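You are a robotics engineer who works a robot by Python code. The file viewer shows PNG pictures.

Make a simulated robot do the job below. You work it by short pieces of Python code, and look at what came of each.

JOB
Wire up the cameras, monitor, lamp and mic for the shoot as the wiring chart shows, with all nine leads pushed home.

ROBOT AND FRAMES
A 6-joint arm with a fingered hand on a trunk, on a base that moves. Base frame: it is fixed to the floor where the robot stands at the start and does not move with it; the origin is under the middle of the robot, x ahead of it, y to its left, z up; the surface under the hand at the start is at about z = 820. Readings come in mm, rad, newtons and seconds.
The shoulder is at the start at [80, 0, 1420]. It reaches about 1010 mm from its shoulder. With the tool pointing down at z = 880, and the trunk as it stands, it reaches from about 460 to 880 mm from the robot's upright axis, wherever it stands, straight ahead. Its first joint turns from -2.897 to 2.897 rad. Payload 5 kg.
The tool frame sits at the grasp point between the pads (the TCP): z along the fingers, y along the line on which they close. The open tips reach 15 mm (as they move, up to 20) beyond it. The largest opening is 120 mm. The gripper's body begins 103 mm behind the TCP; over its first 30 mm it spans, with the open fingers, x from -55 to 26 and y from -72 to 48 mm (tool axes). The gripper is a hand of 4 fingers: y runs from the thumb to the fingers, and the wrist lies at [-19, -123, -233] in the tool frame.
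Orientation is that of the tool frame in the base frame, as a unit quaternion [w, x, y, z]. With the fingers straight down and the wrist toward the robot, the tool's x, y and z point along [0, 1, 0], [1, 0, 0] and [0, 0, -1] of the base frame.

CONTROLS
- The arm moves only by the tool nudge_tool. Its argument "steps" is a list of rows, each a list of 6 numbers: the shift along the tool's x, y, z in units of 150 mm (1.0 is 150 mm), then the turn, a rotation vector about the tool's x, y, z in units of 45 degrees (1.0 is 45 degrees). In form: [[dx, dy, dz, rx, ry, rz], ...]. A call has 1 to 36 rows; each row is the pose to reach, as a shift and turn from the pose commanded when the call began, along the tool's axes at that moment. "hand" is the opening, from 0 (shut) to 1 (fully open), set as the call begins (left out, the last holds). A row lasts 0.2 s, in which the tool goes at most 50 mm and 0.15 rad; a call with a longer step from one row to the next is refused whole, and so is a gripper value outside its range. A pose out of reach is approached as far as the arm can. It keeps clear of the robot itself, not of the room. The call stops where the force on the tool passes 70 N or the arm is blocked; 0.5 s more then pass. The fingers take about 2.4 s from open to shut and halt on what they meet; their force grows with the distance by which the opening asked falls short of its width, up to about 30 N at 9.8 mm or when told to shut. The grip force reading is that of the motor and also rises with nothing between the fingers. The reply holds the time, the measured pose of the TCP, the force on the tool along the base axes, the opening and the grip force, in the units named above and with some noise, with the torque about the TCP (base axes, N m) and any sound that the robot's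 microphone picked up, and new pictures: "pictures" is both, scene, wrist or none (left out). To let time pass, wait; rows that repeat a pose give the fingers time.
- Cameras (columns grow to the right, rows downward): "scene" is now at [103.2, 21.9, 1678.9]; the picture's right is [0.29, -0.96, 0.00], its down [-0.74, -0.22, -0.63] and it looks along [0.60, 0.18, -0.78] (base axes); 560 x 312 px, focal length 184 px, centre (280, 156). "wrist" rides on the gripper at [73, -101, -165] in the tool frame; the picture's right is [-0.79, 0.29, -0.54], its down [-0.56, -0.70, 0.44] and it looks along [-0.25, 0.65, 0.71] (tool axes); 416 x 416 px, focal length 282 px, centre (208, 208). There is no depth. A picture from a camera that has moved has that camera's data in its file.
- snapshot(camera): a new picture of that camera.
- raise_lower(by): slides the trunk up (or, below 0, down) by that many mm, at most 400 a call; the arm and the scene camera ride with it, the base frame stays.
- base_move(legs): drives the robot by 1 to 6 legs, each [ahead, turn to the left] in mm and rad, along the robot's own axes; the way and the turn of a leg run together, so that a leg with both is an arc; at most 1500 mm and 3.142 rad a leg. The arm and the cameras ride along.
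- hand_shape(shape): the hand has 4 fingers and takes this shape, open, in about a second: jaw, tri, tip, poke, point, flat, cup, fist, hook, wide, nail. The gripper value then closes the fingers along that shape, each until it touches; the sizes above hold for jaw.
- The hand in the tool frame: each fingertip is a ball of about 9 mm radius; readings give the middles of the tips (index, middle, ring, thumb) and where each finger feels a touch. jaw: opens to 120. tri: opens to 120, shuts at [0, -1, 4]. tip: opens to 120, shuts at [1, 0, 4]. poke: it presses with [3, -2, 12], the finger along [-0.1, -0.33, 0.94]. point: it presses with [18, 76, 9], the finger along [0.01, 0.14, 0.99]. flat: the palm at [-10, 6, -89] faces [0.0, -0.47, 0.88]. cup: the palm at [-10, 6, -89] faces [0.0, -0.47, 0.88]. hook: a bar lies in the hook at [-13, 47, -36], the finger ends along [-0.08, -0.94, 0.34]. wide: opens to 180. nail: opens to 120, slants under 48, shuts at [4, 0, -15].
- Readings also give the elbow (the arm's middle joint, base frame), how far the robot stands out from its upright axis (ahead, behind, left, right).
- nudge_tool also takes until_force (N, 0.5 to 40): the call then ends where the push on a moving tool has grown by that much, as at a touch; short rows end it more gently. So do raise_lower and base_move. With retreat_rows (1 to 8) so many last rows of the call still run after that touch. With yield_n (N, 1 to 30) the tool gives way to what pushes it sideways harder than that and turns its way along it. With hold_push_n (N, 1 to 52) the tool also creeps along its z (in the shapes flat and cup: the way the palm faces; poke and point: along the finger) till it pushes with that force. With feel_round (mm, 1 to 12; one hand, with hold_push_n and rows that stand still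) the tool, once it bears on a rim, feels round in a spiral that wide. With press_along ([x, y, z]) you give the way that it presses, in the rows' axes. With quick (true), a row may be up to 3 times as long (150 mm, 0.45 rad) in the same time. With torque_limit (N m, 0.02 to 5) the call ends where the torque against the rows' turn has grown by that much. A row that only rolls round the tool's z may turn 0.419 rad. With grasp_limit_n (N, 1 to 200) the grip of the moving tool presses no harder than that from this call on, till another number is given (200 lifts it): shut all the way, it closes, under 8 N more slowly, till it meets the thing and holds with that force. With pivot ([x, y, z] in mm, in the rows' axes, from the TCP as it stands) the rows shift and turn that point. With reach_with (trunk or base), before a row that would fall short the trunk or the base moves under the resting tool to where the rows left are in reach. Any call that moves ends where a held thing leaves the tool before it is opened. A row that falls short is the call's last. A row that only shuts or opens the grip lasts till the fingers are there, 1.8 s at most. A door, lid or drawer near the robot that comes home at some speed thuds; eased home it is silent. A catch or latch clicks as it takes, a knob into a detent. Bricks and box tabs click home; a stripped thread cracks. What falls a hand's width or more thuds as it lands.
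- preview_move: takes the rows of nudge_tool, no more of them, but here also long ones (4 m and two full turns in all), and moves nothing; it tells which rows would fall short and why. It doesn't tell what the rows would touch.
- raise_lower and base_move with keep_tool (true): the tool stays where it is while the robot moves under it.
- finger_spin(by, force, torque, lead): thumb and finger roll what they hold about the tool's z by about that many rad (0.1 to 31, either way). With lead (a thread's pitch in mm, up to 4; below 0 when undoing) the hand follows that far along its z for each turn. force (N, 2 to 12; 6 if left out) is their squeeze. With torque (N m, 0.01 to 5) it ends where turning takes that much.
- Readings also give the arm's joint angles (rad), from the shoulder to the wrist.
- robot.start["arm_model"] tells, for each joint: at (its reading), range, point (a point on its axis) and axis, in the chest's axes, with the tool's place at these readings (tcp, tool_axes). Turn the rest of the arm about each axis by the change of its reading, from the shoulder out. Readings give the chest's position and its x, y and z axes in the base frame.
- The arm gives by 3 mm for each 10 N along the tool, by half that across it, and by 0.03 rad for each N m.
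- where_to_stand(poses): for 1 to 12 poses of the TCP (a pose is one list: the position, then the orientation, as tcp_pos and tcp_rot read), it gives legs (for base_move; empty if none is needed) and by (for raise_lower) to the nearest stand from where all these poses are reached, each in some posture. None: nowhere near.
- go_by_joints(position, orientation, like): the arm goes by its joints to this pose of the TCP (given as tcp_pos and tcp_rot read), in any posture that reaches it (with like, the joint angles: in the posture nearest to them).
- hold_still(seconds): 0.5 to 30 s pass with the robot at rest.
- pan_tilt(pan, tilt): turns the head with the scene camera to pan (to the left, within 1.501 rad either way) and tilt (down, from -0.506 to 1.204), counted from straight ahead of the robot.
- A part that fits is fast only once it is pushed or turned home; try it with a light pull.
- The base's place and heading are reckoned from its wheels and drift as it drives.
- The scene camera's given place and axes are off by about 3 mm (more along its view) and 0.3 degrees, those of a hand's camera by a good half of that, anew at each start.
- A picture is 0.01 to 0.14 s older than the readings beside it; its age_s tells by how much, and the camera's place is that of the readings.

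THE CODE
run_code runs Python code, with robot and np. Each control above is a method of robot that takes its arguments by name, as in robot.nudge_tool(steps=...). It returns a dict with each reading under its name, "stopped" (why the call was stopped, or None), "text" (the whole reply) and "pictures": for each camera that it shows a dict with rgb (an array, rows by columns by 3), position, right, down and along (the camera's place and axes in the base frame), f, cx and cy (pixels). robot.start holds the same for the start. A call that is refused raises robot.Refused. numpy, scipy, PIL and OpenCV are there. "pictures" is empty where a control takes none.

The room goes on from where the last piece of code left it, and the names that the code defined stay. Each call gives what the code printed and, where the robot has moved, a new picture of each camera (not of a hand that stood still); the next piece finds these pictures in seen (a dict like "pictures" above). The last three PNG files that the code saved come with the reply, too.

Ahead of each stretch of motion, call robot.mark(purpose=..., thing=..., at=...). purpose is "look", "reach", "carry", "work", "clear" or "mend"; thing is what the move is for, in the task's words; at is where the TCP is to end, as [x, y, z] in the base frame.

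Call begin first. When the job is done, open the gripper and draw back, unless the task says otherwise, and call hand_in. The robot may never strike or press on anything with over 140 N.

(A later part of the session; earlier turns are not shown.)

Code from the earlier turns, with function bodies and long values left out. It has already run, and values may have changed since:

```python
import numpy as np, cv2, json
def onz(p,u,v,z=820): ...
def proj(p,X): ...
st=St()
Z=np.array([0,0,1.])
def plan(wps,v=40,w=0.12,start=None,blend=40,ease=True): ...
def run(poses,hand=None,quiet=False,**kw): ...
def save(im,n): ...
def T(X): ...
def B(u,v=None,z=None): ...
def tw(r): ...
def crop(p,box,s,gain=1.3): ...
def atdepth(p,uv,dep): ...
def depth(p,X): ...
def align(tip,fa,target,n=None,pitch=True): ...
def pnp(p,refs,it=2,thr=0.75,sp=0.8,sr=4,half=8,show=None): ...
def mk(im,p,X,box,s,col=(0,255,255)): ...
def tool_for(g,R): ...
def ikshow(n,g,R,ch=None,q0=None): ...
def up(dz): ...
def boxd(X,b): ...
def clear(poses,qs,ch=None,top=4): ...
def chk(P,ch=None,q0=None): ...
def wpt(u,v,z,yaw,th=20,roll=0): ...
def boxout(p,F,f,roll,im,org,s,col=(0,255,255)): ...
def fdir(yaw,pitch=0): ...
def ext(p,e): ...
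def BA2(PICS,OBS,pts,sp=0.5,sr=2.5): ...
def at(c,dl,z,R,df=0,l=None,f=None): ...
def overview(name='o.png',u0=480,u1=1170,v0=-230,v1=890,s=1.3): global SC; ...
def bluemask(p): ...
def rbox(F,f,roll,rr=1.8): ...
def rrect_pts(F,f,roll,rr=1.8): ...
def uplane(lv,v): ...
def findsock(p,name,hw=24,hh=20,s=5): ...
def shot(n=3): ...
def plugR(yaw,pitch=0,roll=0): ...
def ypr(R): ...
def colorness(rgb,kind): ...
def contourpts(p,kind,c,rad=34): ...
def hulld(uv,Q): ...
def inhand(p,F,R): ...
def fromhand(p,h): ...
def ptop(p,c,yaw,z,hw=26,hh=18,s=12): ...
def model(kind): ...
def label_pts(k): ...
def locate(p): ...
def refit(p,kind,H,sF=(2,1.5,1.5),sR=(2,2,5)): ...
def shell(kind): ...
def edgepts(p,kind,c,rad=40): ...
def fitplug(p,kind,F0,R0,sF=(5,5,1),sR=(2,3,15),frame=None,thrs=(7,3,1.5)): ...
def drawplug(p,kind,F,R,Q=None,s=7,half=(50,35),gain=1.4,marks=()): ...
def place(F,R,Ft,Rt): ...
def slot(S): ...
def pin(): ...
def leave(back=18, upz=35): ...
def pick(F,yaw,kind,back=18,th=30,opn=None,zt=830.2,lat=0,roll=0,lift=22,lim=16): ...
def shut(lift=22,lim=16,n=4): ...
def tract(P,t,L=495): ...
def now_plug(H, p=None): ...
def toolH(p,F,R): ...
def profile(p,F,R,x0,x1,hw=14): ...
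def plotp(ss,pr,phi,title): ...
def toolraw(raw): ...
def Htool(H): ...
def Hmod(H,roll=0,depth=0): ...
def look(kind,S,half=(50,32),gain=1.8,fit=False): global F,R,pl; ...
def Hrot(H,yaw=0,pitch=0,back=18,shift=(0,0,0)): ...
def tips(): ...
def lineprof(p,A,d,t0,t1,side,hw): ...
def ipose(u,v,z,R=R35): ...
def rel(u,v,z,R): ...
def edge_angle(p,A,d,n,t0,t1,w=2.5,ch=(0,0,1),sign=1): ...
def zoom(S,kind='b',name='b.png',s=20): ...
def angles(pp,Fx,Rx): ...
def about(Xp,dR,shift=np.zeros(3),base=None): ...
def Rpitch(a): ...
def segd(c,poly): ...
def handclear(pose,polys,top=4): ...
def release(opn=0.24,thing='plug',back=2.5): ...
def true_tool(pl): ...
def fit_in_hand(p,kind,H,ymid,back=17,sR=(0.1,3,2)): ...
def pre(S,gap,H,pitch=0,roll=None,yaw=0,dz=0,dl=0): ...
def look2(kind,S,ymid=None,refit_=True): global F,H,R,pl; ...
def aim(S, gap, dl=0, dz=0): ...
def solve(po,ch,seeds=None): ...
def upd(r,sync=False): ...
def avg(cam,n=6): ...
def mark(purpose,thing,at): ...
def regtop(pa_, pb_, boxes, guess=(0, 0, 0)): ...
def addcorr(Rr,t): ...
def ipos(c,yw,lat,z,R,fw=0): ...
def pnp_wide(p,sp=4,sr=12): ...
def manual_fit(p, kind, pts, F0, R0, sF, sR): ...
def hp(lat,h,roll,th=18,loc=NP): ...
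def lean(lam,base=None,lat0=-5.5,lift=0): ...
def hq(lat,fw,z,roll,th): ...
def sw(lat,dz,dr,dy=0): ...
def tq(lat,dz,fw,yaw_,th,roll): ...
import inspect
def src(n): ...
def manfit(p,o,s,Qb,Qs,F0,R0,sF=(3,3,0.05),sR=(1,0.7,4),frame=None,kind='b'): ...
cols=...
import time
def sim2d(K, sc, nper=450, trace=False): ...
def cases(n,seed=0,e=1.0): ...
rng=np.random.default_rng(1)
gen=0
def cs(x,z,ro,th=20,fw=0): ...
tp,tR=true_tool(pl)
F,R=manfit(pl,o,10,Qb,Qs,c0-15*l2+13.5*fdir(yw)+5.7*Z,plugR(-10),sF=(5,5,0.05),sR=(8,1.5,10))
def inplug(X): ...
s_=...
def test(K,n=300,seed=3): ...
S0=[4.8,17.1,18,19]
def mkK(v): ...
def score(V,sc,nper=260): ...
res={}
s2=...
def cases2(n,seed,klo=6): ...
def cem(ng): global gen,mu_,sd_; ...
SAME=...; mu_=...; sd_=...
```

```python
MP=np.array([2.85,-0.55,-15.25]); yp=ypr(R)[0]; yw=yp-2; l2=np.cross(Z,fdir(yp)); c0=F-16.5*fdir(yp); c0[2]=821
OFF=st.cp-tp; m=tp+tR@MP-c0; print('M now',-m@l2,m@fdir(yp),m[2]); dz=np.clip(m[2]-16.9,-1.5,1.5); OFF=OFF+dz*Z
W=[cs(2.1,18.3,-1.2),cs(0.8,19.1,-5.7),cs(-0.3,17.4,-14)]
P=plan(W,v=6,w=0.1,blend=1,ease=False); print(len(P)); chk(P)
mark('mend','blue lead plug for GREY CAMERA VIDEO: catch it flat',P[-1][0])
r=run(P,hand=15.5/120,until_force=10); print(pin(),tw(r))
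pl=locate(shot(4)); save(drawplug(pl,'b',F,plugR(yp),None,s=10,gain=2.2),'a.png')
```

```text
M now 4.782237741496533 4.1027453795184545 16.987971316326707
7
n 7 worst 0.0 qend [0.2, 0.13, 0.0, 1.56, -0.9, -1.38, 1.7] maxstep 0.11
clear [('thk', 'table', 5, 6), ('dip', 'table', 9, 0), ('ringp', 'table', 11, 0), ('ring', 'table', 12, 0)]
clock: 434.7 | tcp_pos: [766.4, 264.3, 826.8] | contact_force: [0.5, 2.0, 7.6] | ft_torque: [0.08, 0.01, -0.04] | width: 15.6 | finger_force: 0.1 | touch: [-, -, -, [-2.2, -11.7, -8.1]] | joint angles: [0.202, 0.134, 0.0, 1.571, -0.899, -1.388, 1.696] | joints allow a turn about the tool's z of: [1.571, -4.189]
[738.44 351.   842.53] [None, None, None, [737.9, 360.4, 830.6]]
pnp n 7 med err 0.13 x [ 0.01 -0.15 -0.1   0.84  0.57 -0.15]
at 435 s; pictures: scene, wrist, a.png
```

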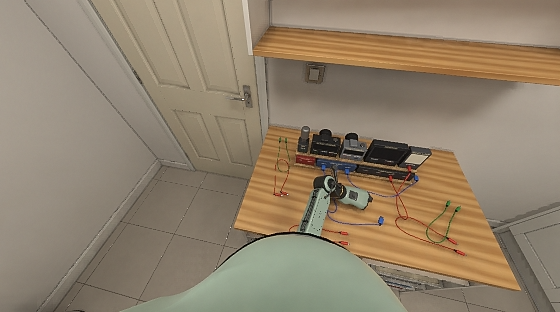

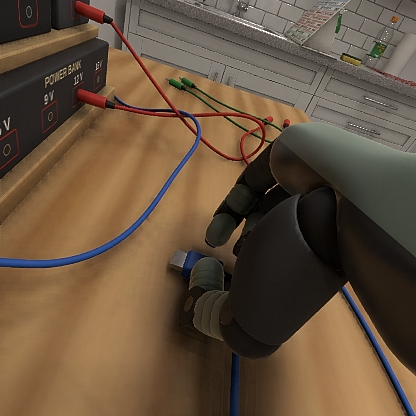

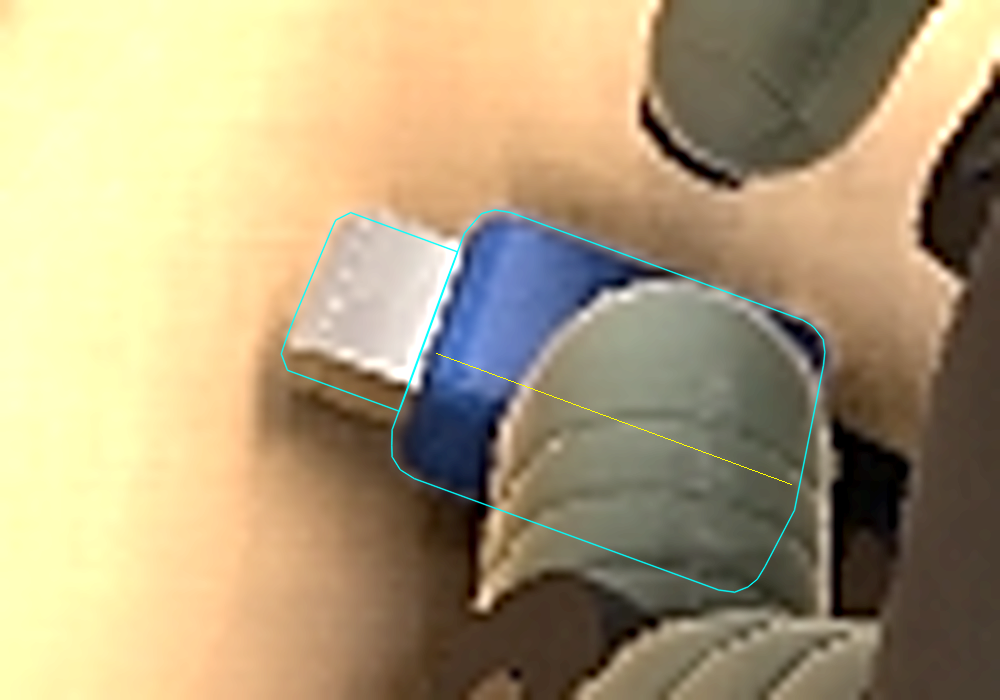

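```python
R=plugR(yp); tp,tR=true_tool(pl)
tw_=[tp+tR@np.array(t) for t in st.r['fingertips']]; print('index',inplug(tw_[0]),'thumb',inplug(tw_[3]),'touch',inplug(tp+tR@np.array([-2.2,-11.7,-8.1])))
m=tp+tR@MP-c0; print('M now',-m@l2,m@fdir(yp),m[2],st.cp-OFF-tp,st.r['fingertips'])
```

```text
index [-15.5 -16.   18.9] thumb [-16.   17.7  14.4] touch [-18.   10.    4.9]
M now -1.1036110927592744 0.45167774671201977 21.500226540430162 [-0.7  -0.65 -4.1 ] [[3.6, 16.8, -13.8], [-10.7, -4.8, -55.8], [-32.1, -7.6, -66.0], [3.2, -17.0, -17.9]]
at 435 s; pictures: none, as the robot has not moved
```

```python
mark('mend','blue lead plug for GREY CAMERA VIDEO: catch it flat',cs(2,12.5,0)[0])
r=run([cs(-2,19.6,-13),cs(-4.3,19.6,-12),cs(-4.3,18,-12),cs(-1.5,17.8,-9),cs(0.8,17.6,-5)],until_force=12); print(pin(),tw(r))
pl=locate(shot(3)); save(drawplug(pl,'b',F,R,None,s=10,gain=2.2),'a.png')
tp,tR=true_tool(pl); tw_=[tp+tR@np.array(t) for t in st.r['fingertips']]; print('index',inplug(tw_[0]),'thumb',inplug(tw_[3]),[inplug(tp+tR@np.array(t)) for t in st.r.get('touch',[]) if t is not None])
```

```text
clock: 436.1 | tcp_pos: [766.4, 264.5, 826.7] | contact_force: [-0.4, -1.0, 7.2] | ft_torque: [0.09, 0.03, -0.01] | width: 15.5 | finger_force: 0.0 | touch: [-, -, -, [-2.0, -10.8, -5.7]] | joint angles: [0.269, 0.14, 0.0, 1.635, -0.721, -1.412, 1.614] | joints allow a turn about the tool's z of: [1.571, -4.189]
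[737.89 348.7  842.86] [None, None, None, [738.5, 358.6, 830.4]]
pnp n 8 med err 0.33 x [-0.64 -0.12 -0.16 -2.39  3.05 -0.43]
index [-15.8 -17.7  17.4] thumb [-15.6  17.   16.9] [array([-17.3,   9. ,   5.4])]
at 436 s; pictures: scene, wrist, a.png
```

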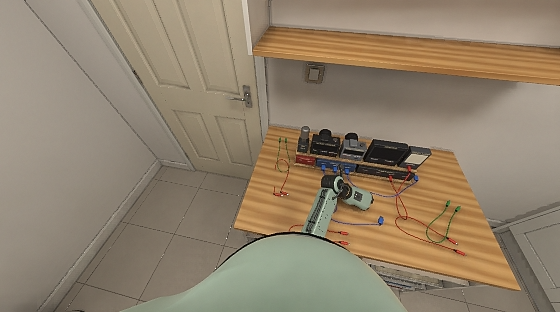

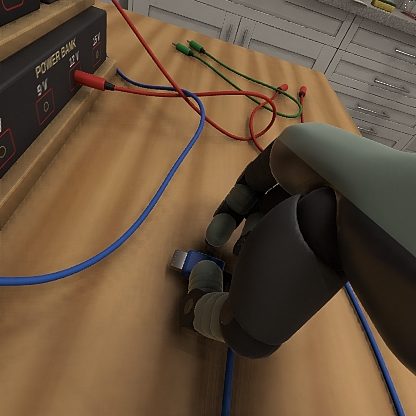

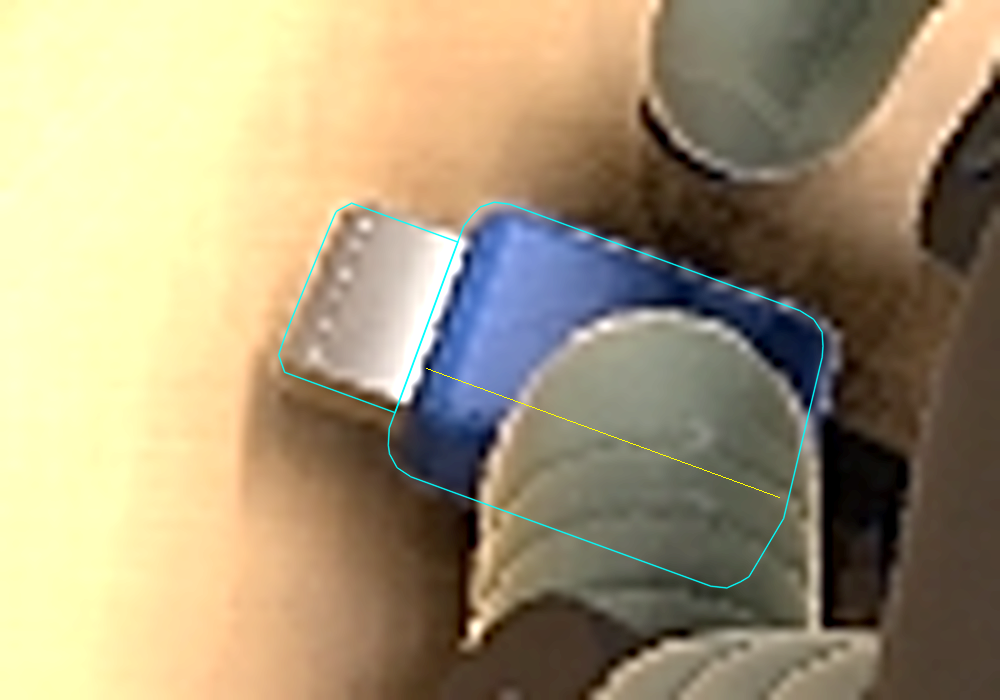

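```python
mark('reach','blue lead plug for GREY CAMERA VIDEO',cs(0,12.5,0,30)[0])
r=run([cs(0,23.5,-2,22),cs(-0.7,21,0,26),cs(-0.7,16,0,30),cs(-0.7,13,0,30)],hand=0.22,until_force=6); print(pin(),tw(r))
pl=locate(shot(3)); save(drawplug(pl,'b',F,R,None,s=10,gain=2.2),'a.png')
tp,tR=true_tool(pl); tw_=[tp+tR@np.array(t) for t in st.r['fingertips']]; print('index',inplug(tw_[0]),'thumb',inplug(tw_[3]))
```

```text
clock: 437.3 | tcp_pos: [769.7, 265.9, 820.1] | contact_force: [-0.1, -0.2, -0.2] | ft_torque: [0.0, 0.01, -0.04] | width: 25.8 | finger_force: 0.1 | joint angles: [0.312, 0.059, 0.0, 1.688, -0.635, -1.237, 1.71] | joints allow a turn about the tool's z of: [1.745, -0.873]
[738.   349.63 835.69] []
pnp n 8 med err 0.17 x [-0.08 -0.58  0.17 -0.44 -0.93 -1.18]
index [-14.9 -22.6   7.4] thumb [-14.5  21.7   7.9]
at 437 s; pictures: scene, wrist, a.png
```

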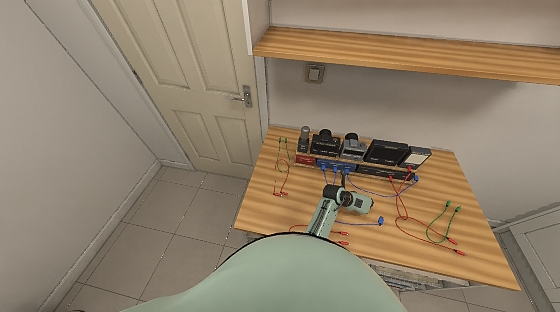

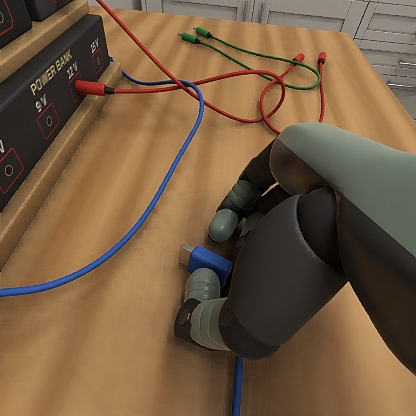

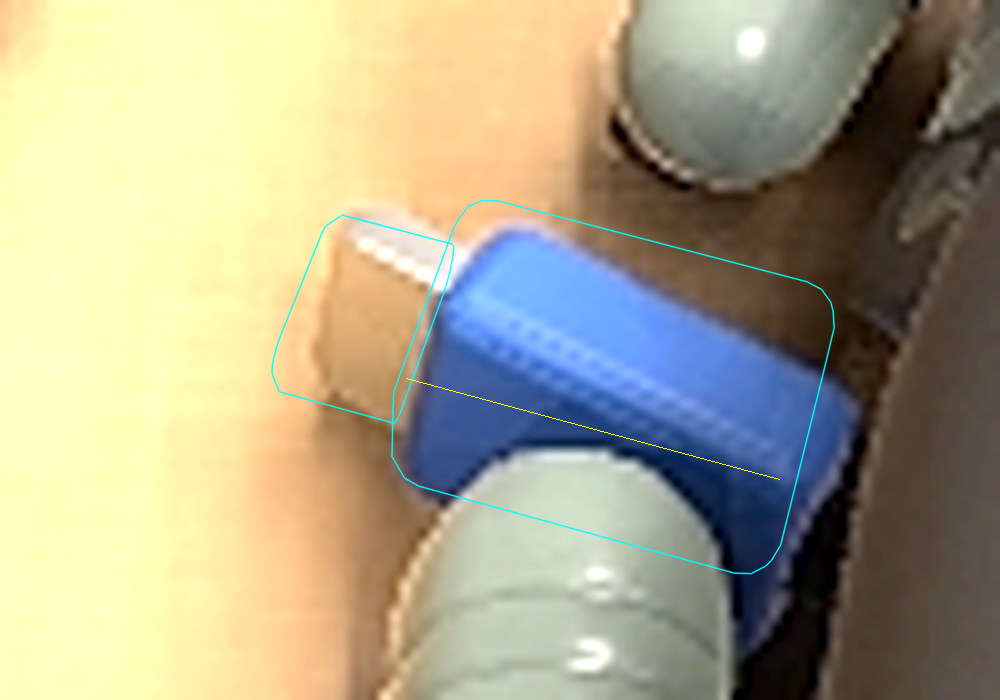

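```python
F,R,Q,e=fitplug(pl,'b',B(749,352,830.5),plugR(-21,0,90),sF=(4,4,0.05),sR=(2,1,5),frame=np.eye(3),thrs=(12,7,3,1.5)); print(T(F),ypr(R),e,len(Q))
save(drawplug(pl,'b',F,R,Q,s=10,gain=2.0),'a.png'); OFF=st.cp-tp; print(OFF,T(tp+tR@MP))
ps=avg('scene',3); save(crop(ps,(305,175,385,230),14,1.4),'b.png')
```

```text
[749.74 350.11 830.5 ] [-24.79   2.81 101.1 ] 0.4061855013227189 103
[ 1.24  1.4  -0.79] [736.54 350.4  834.44]
at 437 s; pictures: a.png, b.png
```

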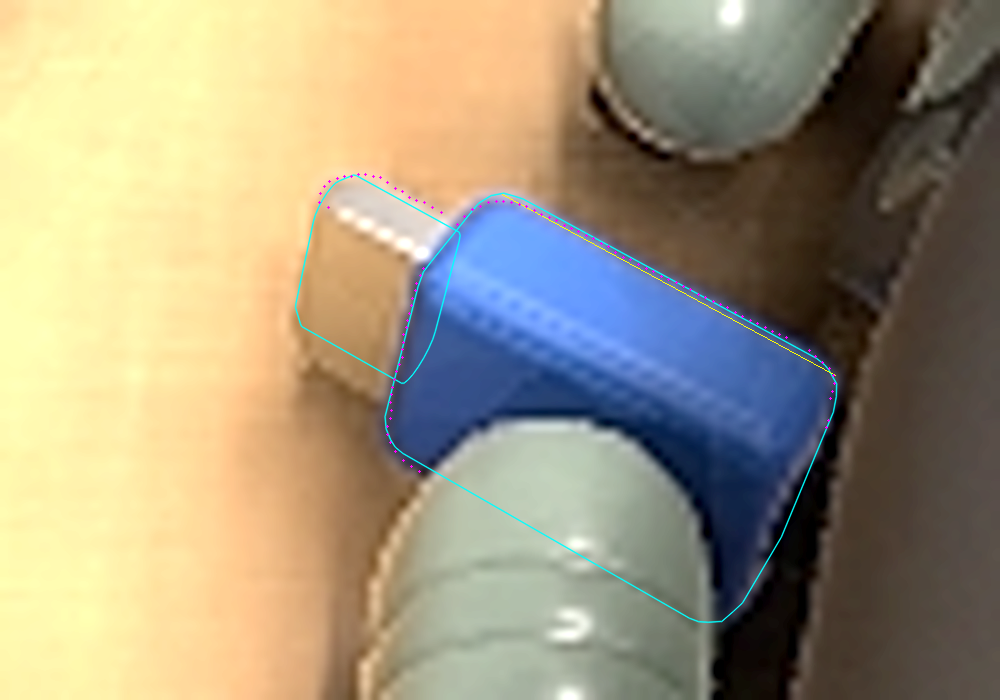

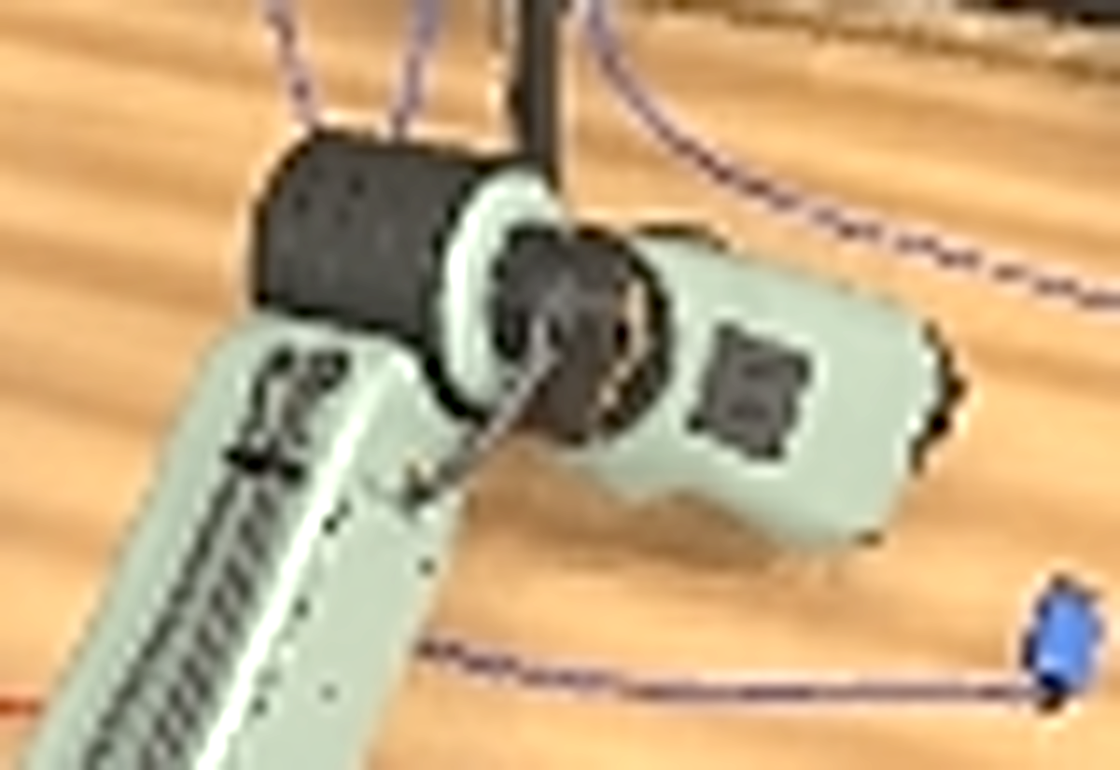

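```python
yp=-24.8; yw=yp-3; l2=np.cross(Z,fdir(yp)); c0=F-14*fdir(yp)-5.8*l2; c0[2]=821; J=F-38*fdir(yp)
mark('mend','blue lead plug for GREY CAMERA VIDEO: tip it flat',cs(-5.8,17.5,0)[0])
r=run(plan([cs(-5.8,17.5,0)],v=8,ease=False),hand=0.17,quiet=True)
r=run([(st.cp,st.cR)]*2,hand=0,grasp_limit_n=8); print(pin(),tw(r))
if 4<r['width']<11:
    yp=-5; yw=yp-3; l2=np.cross(Z,fdir(yp)); c0=J+24*fdir(yp)-5.8*l2; c0[2]=821
    P=plan([cs(-4,18.6,6),cs(1.8,18.3,23.5)],v=10,blend=3,ease=False); r=run(P,quiet=True); print(len(P),pin(),r['contact_force'],tw(r))
    r=run([cs(7,22.5,23.5),cs(11.5,24.2,23),cs(19,24.7,23),cs(25.3,23.3,21),cs(30,21.5,18)],hand=0.156); print(pin(),tw(r))
    pl=locate(shot(4)); tp,tR=true_tool(pl); m=tp+tR@MP-c0; print('M',-m@l2,m[2],st.cp-tp)
    save(crop(pl,(160,215,260,285),10,2.2),'a.png'); save(crop(avg('scene',3),(305,175,385,230),14,1.4),'b.png')
```

```text
clock: 439.7 | tcp_pos: [767.9, 272.5, 823.4] | contact_force: [-0.7, -1.1, 0.6] | mean force: [-0.07, -0.2, -0.04] | ft_torque: [0.01, 0.0, 0.01] | width: 8.4 | finger_force: 8.1 | touch: [[6.3, 5.4, -15.9], -, -, [2.1, -6.4, -14.3]] | joint angles: [0.243, 0.225, 0.0, 1.543, -0.707, -1.602, 1.848] | joints allow a turn about the tool's z of: [1.222, -4.538]
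[738.48 355.94 839.64] [[738.3, 349.9, 840.5], None, None, [740.8, 362.0, 837.6]]
6 [739.62 355.85 839.97] [-0.5, 0.0, -0.5] [[740.8, 351.2, 837.5], None, None, [739.3, 362.5, 841.2]]
clock: 443.0 | tcp_pos: [765.1, 250.0, 827.7] | contact_force: [0.4, 0.2, 0.5] | ft_torque: [0.0, 0.0, 0.0] | width: 19.8 | finger_force: 0.0 | joint angles: [0.52, 0.199, 0.0, 1.674, -0.213, -1.475, 1.333] | joints allow a turn about the tool's z of: [1.222, -3.84]
[737.17 327.52 843.09] []
pnp n 4 med err 0.07 x [-0.01 -0.15  0.16 -1.44 -0.71 -0.89]
M 30.021113857987128 19.847237985832862 [1.14 1.36 0.83]
at 443 s; pictures: scene, wrist, a.png, b.png
```

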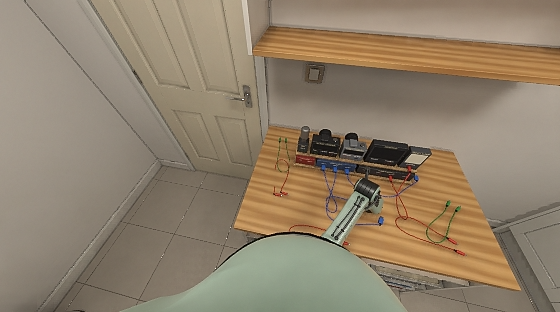

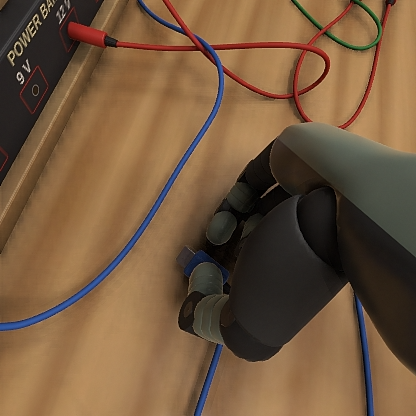

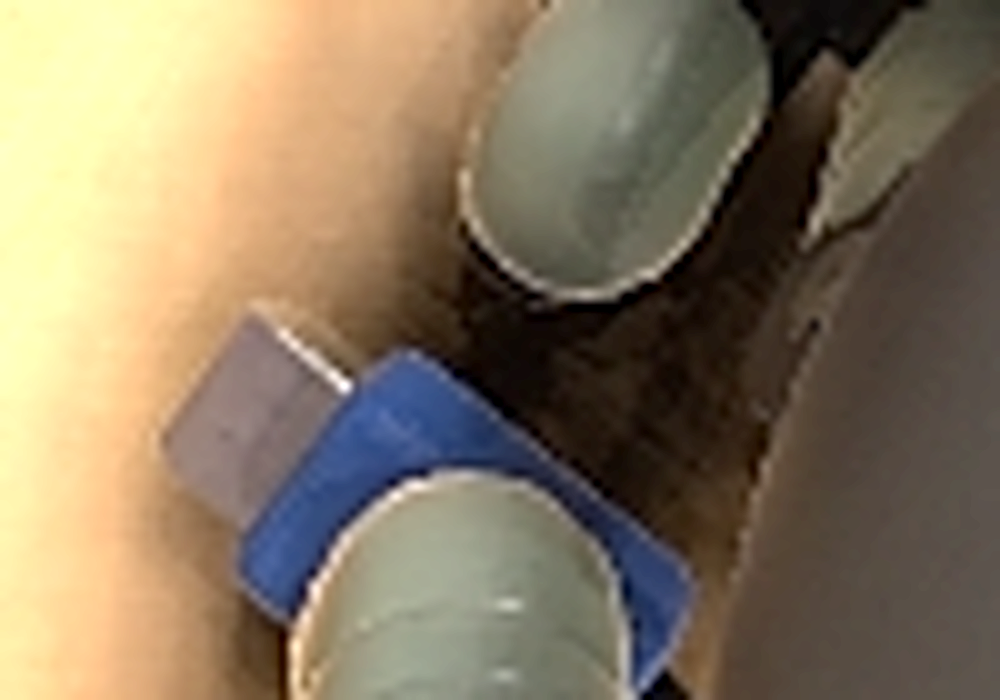

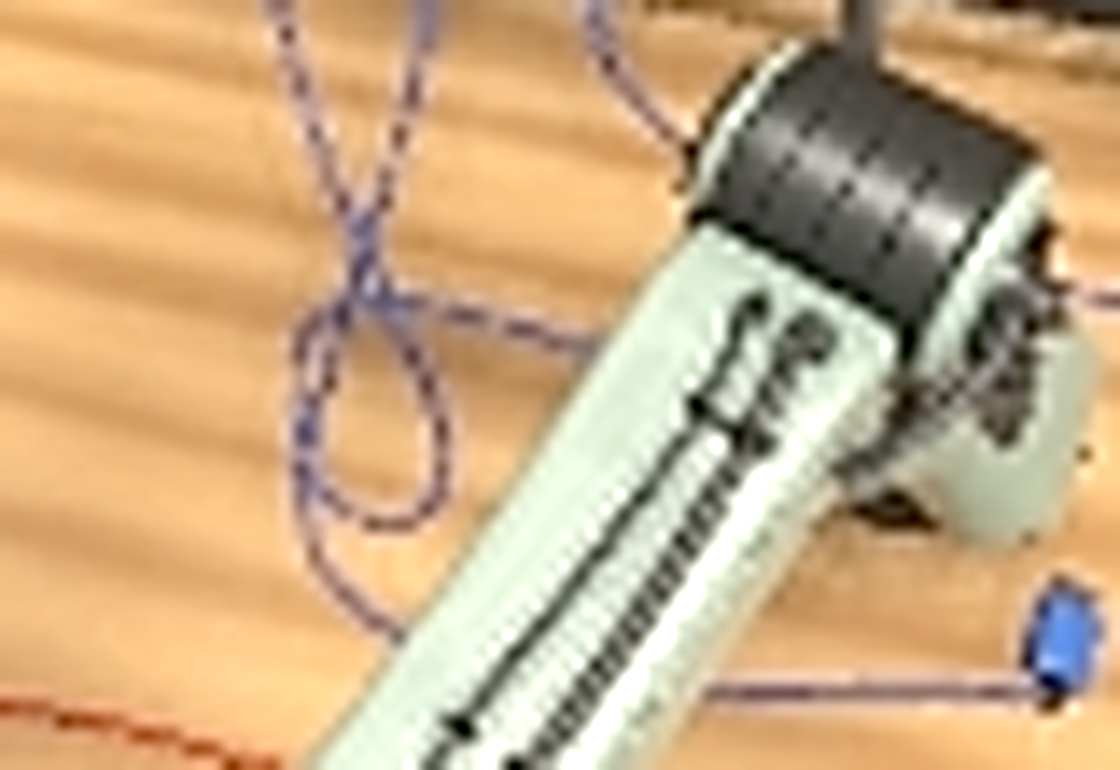

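```python
o=np.array([160,215])
Qb=[(410,348),(520,437),(640,535),(692,580),(690,620),(640,690),(385,360),(245,545),(238,575),(285,620)]
Qs=[(258,300),(300,320),(350,365),(215,355),(163,440),(175,475),(240,522)]
best=[]
for ro in (-15,-30,-45):
    zc=821+6.9*np.sin(np.radians(-ro))+3.2*np.cos(np.radians(ro))+2.6
    F0=onz(pl,190,258,zc); F,R=manfit(pl,o,10,Qb,Qs,F0,plugR(-22,0,ro),sF=(5,5,0.05),sR=(0.1,6,10)); print(ro,T(F),ypr(R)); best.append(drawplug(pl,'b',F,R,None,s=7,half=(36,30),gain=2.4))
save(np.hstack(best),'a.png')
ps=avg('scene',4); box=(322,185,356,210); s=36; im=crop(ps,box,s,1.3)
for (x,y),col in zip([(220,348),(209,382),(198,414)],cols[::3]):
    for z in (823,843,863):
        X=onz(pl,x,y,z); q=(proj(ps,X)-box[:2])*s; cv2.circle(im,tuple(q.astype(int)),4 if z>823 else 8,col,-1 if z>823 else 1)
    print(T(onz(pl,x,y,823)),T(onz(pl,x,y,853)))
save(im,'b.png'); save(crop(pl,(150,300,290,416),7,2.0),'c.png')
```

```text
res [ 1.2  0.2 -0.3  0.1  0.3  0.4  0.1 -0.2  0.4  0.5  0.7 -0.4 -0.9  0.6
 -0.3 -0.2 -0.5]
-15 [748.43 331.91 828.48] [-23.69   0.12 -15.  ]
res [ 0.6 -0.3 -0.6 -0.1  0.3  0.1  0.  -0.4 -0.1 -0.3  0.6 -0.1 -0.6  0.5
 -0.4  0.1 -0.2]
-30 [748.55 332.22 829.82] [-23.83   2.04 -29.97]
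res [ 0.5 -0.2 -0.3 -0.1  0.1 -0.  -0.1 -0.6 -0.3 -0.3  0.6  0.4  0.1  0.1
  0.1  1.2  0.7]
-45 [748.69 332.31 830.74] [-25.51  -0.44 -45.01]
[715.9  382.48 823.  ] [721.52 380.84 853.  ]
[718.89 402.89 823.  ] [724.07 398.26 853.  ]
[721.87 420.67 823.  ] [726.61 413.43 853.  ]
at 443 s; pictures: a.png, b.png, c.png
```

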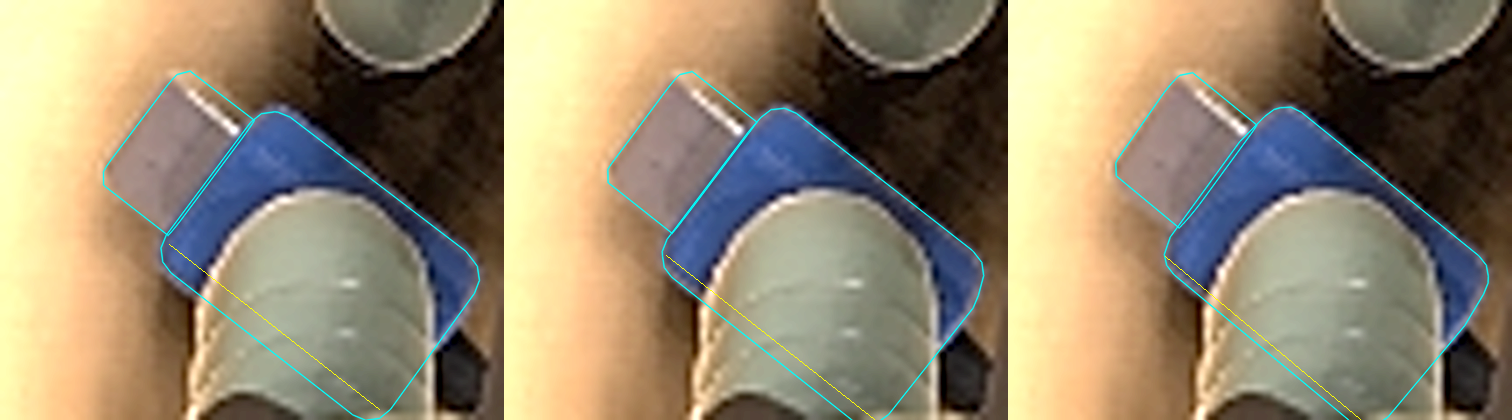

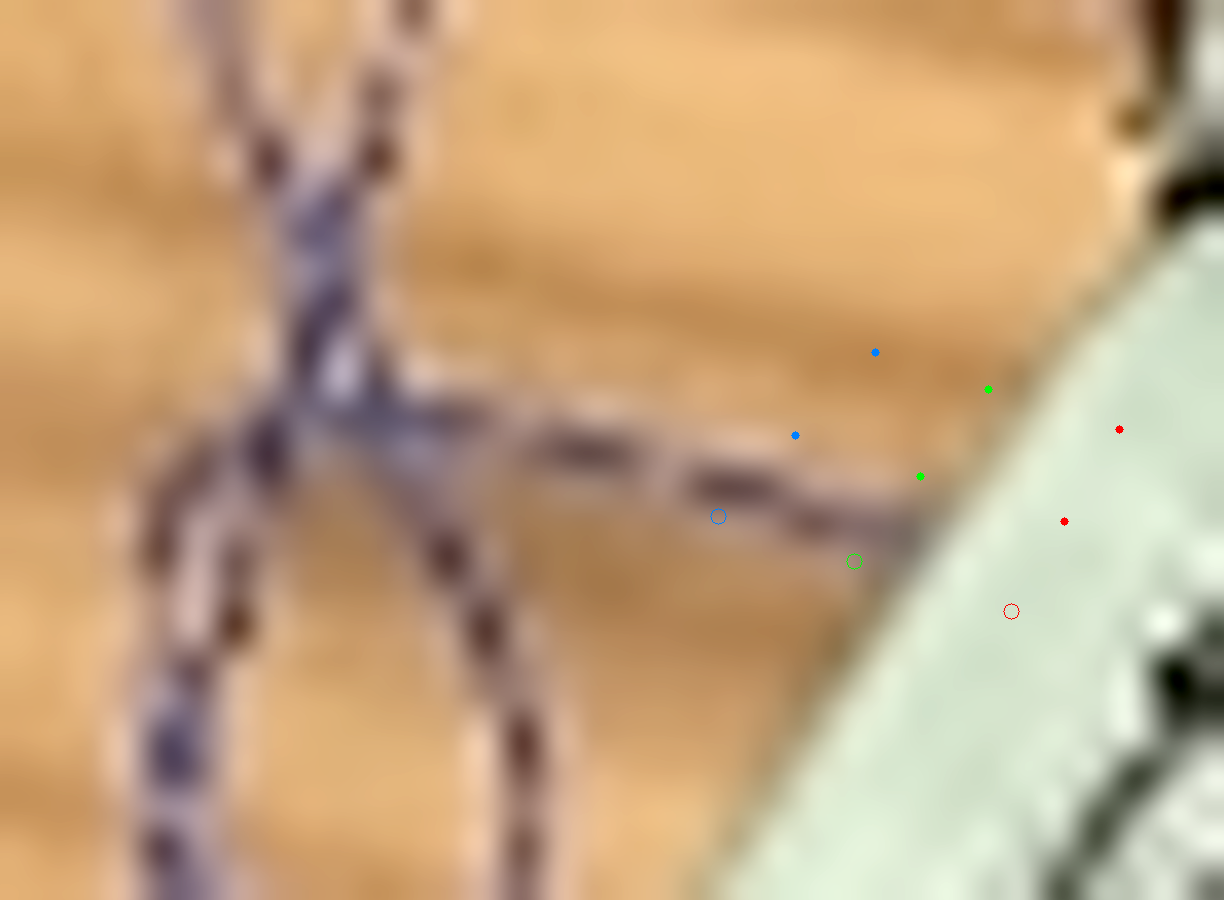

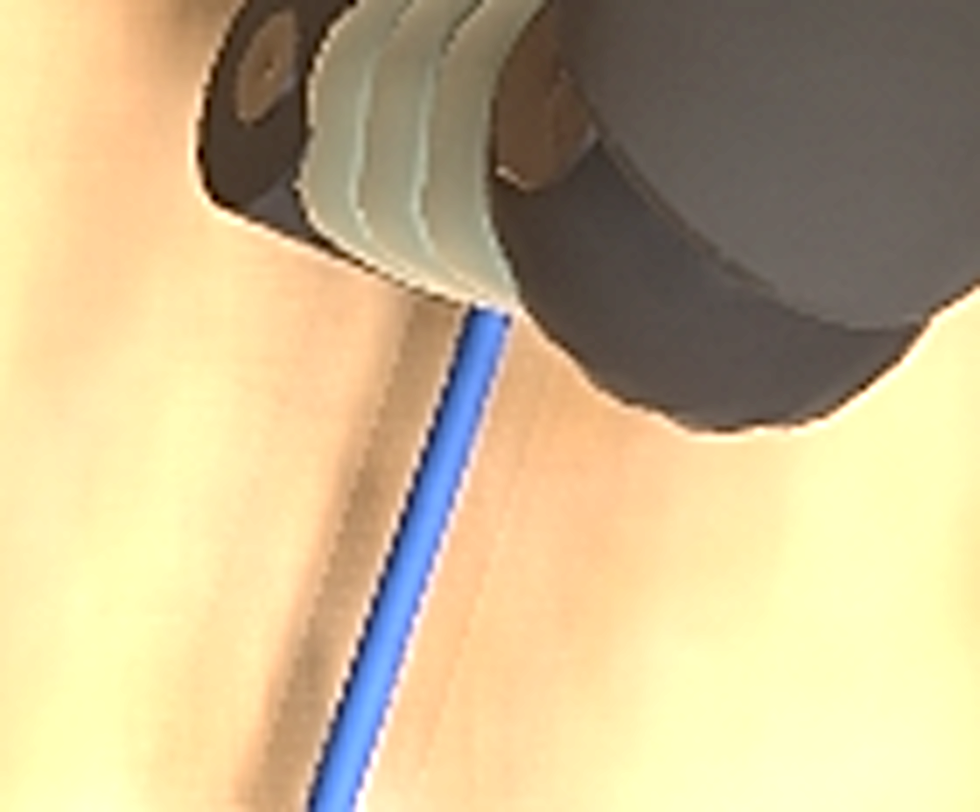

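```python
yp=-25; yw=yp-3; l2=np.cross(Z,fdir(yp)); c0=B(752.5,340.8,830.5)-14*fdir(yp)-5.8*l2; c0[2]=821; OFF=st.cp-tp
P=plan([cs(0,21,6),cs(-5.8,17.3,0)],v=9,blend=3,ease=False)
mark('mend','blue lead plug for GREY CAMERA VIDEO: draw out its loop',P[-1][0])
r=run(P,hand=0.2,quiet=True); r=run([(st.cp,st.cR)]*2,hand=0,grasp_limit_n=14); print(pin(),tw(r))
W=[wpt(738,325,885,-40,22),wpt(740,210,915,-68,24),wpt(744,120,890,-78,24,8)]
P=plan(W,v=30); qs=chk(P+plan([wpt(745,85,839,-78,21,18)],start=P[-1])); print(qs.min(0))
save(crop(shot(2),(160,215,260,285),10,2.2),'a.png')
```

```text
clock: 446.5 | tcp_pos: [770.6, 264.5, 825.2] | contact_force: [-0.6, -0.2, -0.3] | mean force: [-0.02, -0.03, 0.16] | ft_torque: [-0.01, -0.03, 0.0] | width: 6.1 | finger_force: 14.6 | touch: [[1.7, 3.9, -10.7], -, -, [-0.7, -7.4, -11.0]] | joint angles: [0.258, 0.237, 0.0, 1.532, -0.707, -1.59, 1.84] | joints allow a turn about the tool's z of: [1.396, -4.538]
[741.95 348.34 841.42] [[740.3, 344.8, 835.8], None, None, [743.5, 355.9, 835.3]]
n 14 worst 1.9 qend [0.68, 1.0, 0.0, 0.24, -0.48, -1.27, 2.57] maxstep 0.24
clear [('dip', 'table', 6, 13), ('ringp', 'table', 6, 13), ('ring', 'table', 9, 13), ('pip', 'table', 20, 13)]
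[ 0.26  0.26  0.    0.24 -0.77 -1.84  1.87]
at 446 s; pictures: scene, wrist, a.png
```

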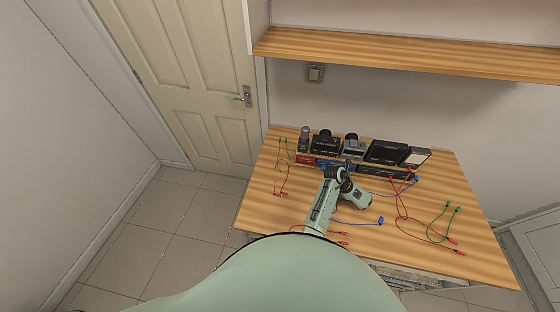

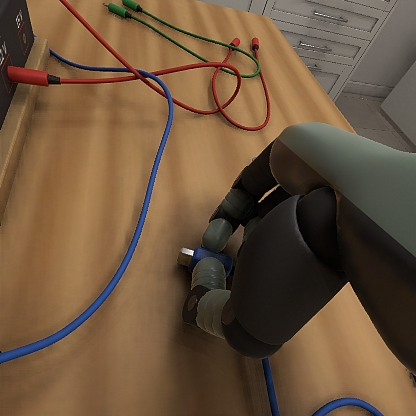

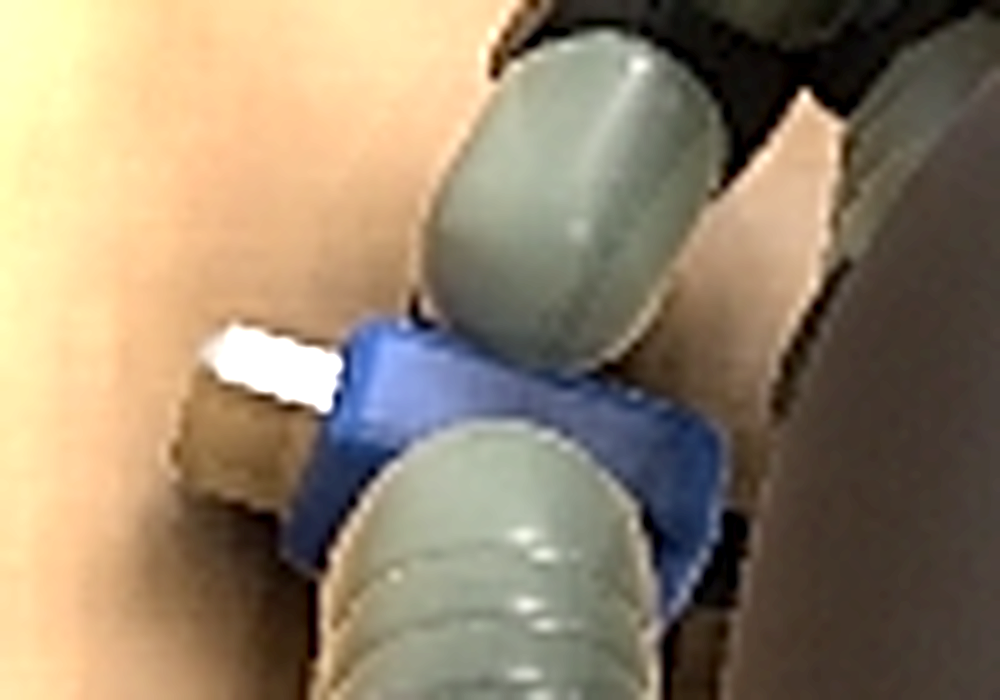

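```python
for yaw in (-78,-68):
    for dz in (0,-60,-110):
        out=[]
        for po in (wpt(740,210,915,yaw+8,24),wpt(745,90,841,yaw,21,18),wpt(718,82,843,yaw,20,18),wpt(732,88,834,yaw,28,0)):
            q=solve(po,up(dz)); out.append(None if q is None else q[[3,5,6]].round(2).tolist())
        print(yaw,dz,out, 'now',solve((st.cp,st.cR),up(dz))[[3,5]])
```

```text
-78 0 [[1.04, -1.86, 2.33], [0.32, -1.31, 2.56], [0.6, -1.44, 2.44], None] now [ 1.53 -1.59]
-78 -60 [[1.19, -1.98, 2.21], [0.73, -1.58, 2.42], [0.86, -1.63, 2.35], None] now [ 1.67 -1.72]
-78 -110 [None, [0.89, -1.72, 2.35], [0.99, -1.76, 2.29], [0.53, -1.66, 2.5]] now [ 1.77 -1.82]
-68 0 [[1.2, -1.79, 2.15], [0.64, -1.37, 2.31], [0.78, -1.43, 2.23], None] now [ 1.53 -1.59]
-68 -60 [[1.33, -1.9, 2.03], [0.88, -1.56, 2.22], [0.98, -1.61, 2.15], [0.64, -1.52, 2.39]] now [ 1.67 -1.72]
-68 -110 [[1.41, -1.99, 1.94], [1.01, -1.69, 2.16], [1.1, -1.73, 2.1], [0.85, -1.64, 2.26]] now [ 1.77 -1.82]
at 446 s; pictures: none, as the robot has not moved
```

```python
W=[wpt(738,325,885,-40,22),wpt(740,215,925,-60,22),wpt(745,110,930,-68,21,10)]
P=plan(W,v=26); qs=chk(P); print(qs.min(0))
mark('mend','blue lead plug for GREY CAMERA VIDEO: draw out its loop',P[-1][0])
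r=run(P); print(pin())
ps=avg('scene',3); save(crop(ps,(305,155,455,245),9,1.4),'a.png')
```

```text
n 12 worst 0.0 qend [0.63, 0.79, 0.0, 0.92, -0.58, -1.69, 2.21] maxstep 0.09
clear [('thk', 'table', 28, 0), ('ring', 'table', 30, 0), ('dip', 'table', 31, 0), ('ringp', 'table', 33, 0)]
[ 0.26  0.26  0.    0.92 -0.76 -1.82  1.87]
clock: 449.4 | tcp_pos: [749.3, 25.9, 915.2] | contact_force: [0.5, -0.1, -0.8] | ft_torque: [-0.01, 0.01, 0.04] | width: 5.9 | finger_force: 13.9 | touch: [[1.7, 3.6, -10.5], -, -, [-0.6, -7.8, -10.4]] | joint angles: [0.63, 0.799, 0.0, 0.904, -0.574, -1.686, 2.206] | joints allow a turn about the tool's z of: [0.698, -4.189]
[745.48 108.92 931.15]
at 449 s; pictures: scene, wrist, a.png
```

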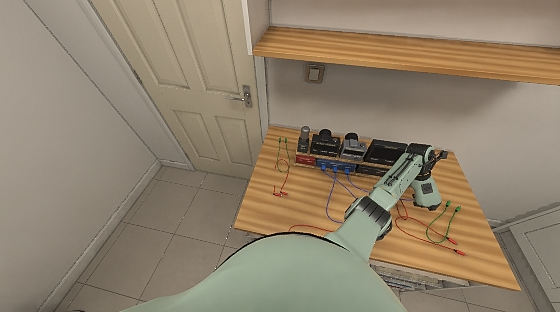

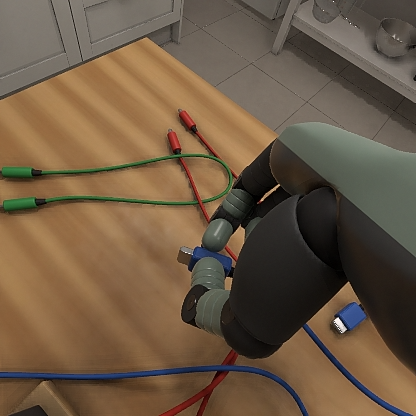

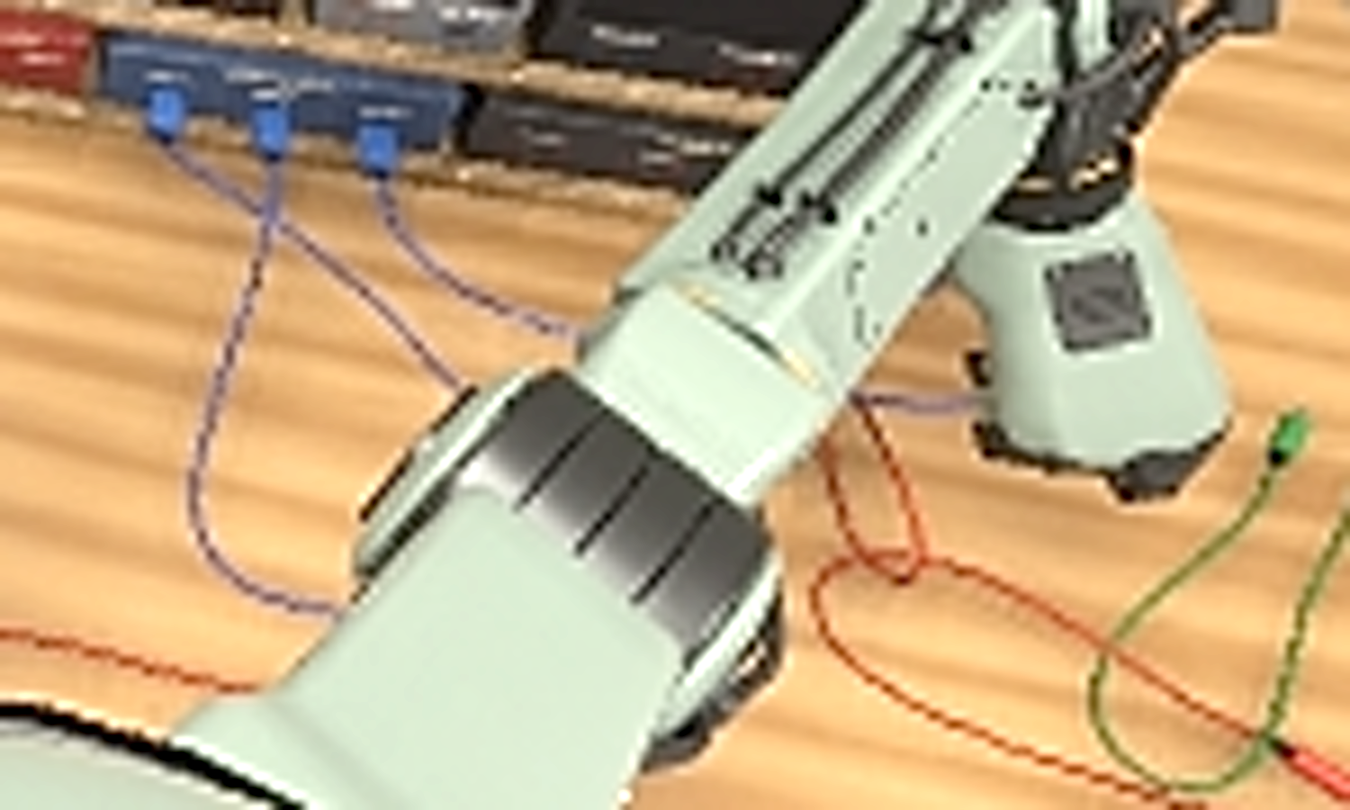

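```python
e=wpt(745,76,842,-68,21,19)
mark('mend','blue lead plug for GREY CAMERA VIDEO: lay it flat',e[0])
r=run(plan([wpt(745,85,925,-68,21,17)],v=20),quiet=True)
r=robot.raise_lower(by=-60); upd(r,True); print(pin(),st.chest[0])
P=plan([e],v=14); chk(P); r=run(P,until_force=4); print(pin(),tw(r))
save(crop(shot(2),(0,0,416,416),2.2,1.5),'a.png'); ps=avg('scene',3); save(crop(ps,(305,145,465,245),8,1.4),'b.png')
```

```text
[745.78  83.04 866.68] [ 222.69  602.81 1334.1 ]
n 4 worst 0.0 qend [0.71, 0.81, 0.0, 0.82, -0.44, -1.52, 2.22] maxstep 0.03
clear [('dip', 'table', 8, 3), ('ringp', 'table', 9, 3), ('ring', 'table', 12, 3), ('pip', 'table', 22, 3)]
clock: 453.3 | tcp_pos: [749.8, -3.9, 825.9] | contact_force: [0.2, 0.1, -1.2] | ft_torque: [0.01, 0.03, 0.02] | width: 6.3 | finger_force: 14.1 | touch: [[3.3, 4.0, -11.7], -, -, [2.0, -8.0, -11.9]] | joint angles: [0.71, 0.808, 0.0, 0.833, -0.438, -1.527, 2.22] | joints allow a turn about the tool's z of: [0.349, -3.665]
[747.    78.62 841.21] [[745.2, 76.4, 836.1], None, None, [755.4, 81.9, 839.7]]
at 454 s; pictures: scene, wrist, a.png, b.png
```

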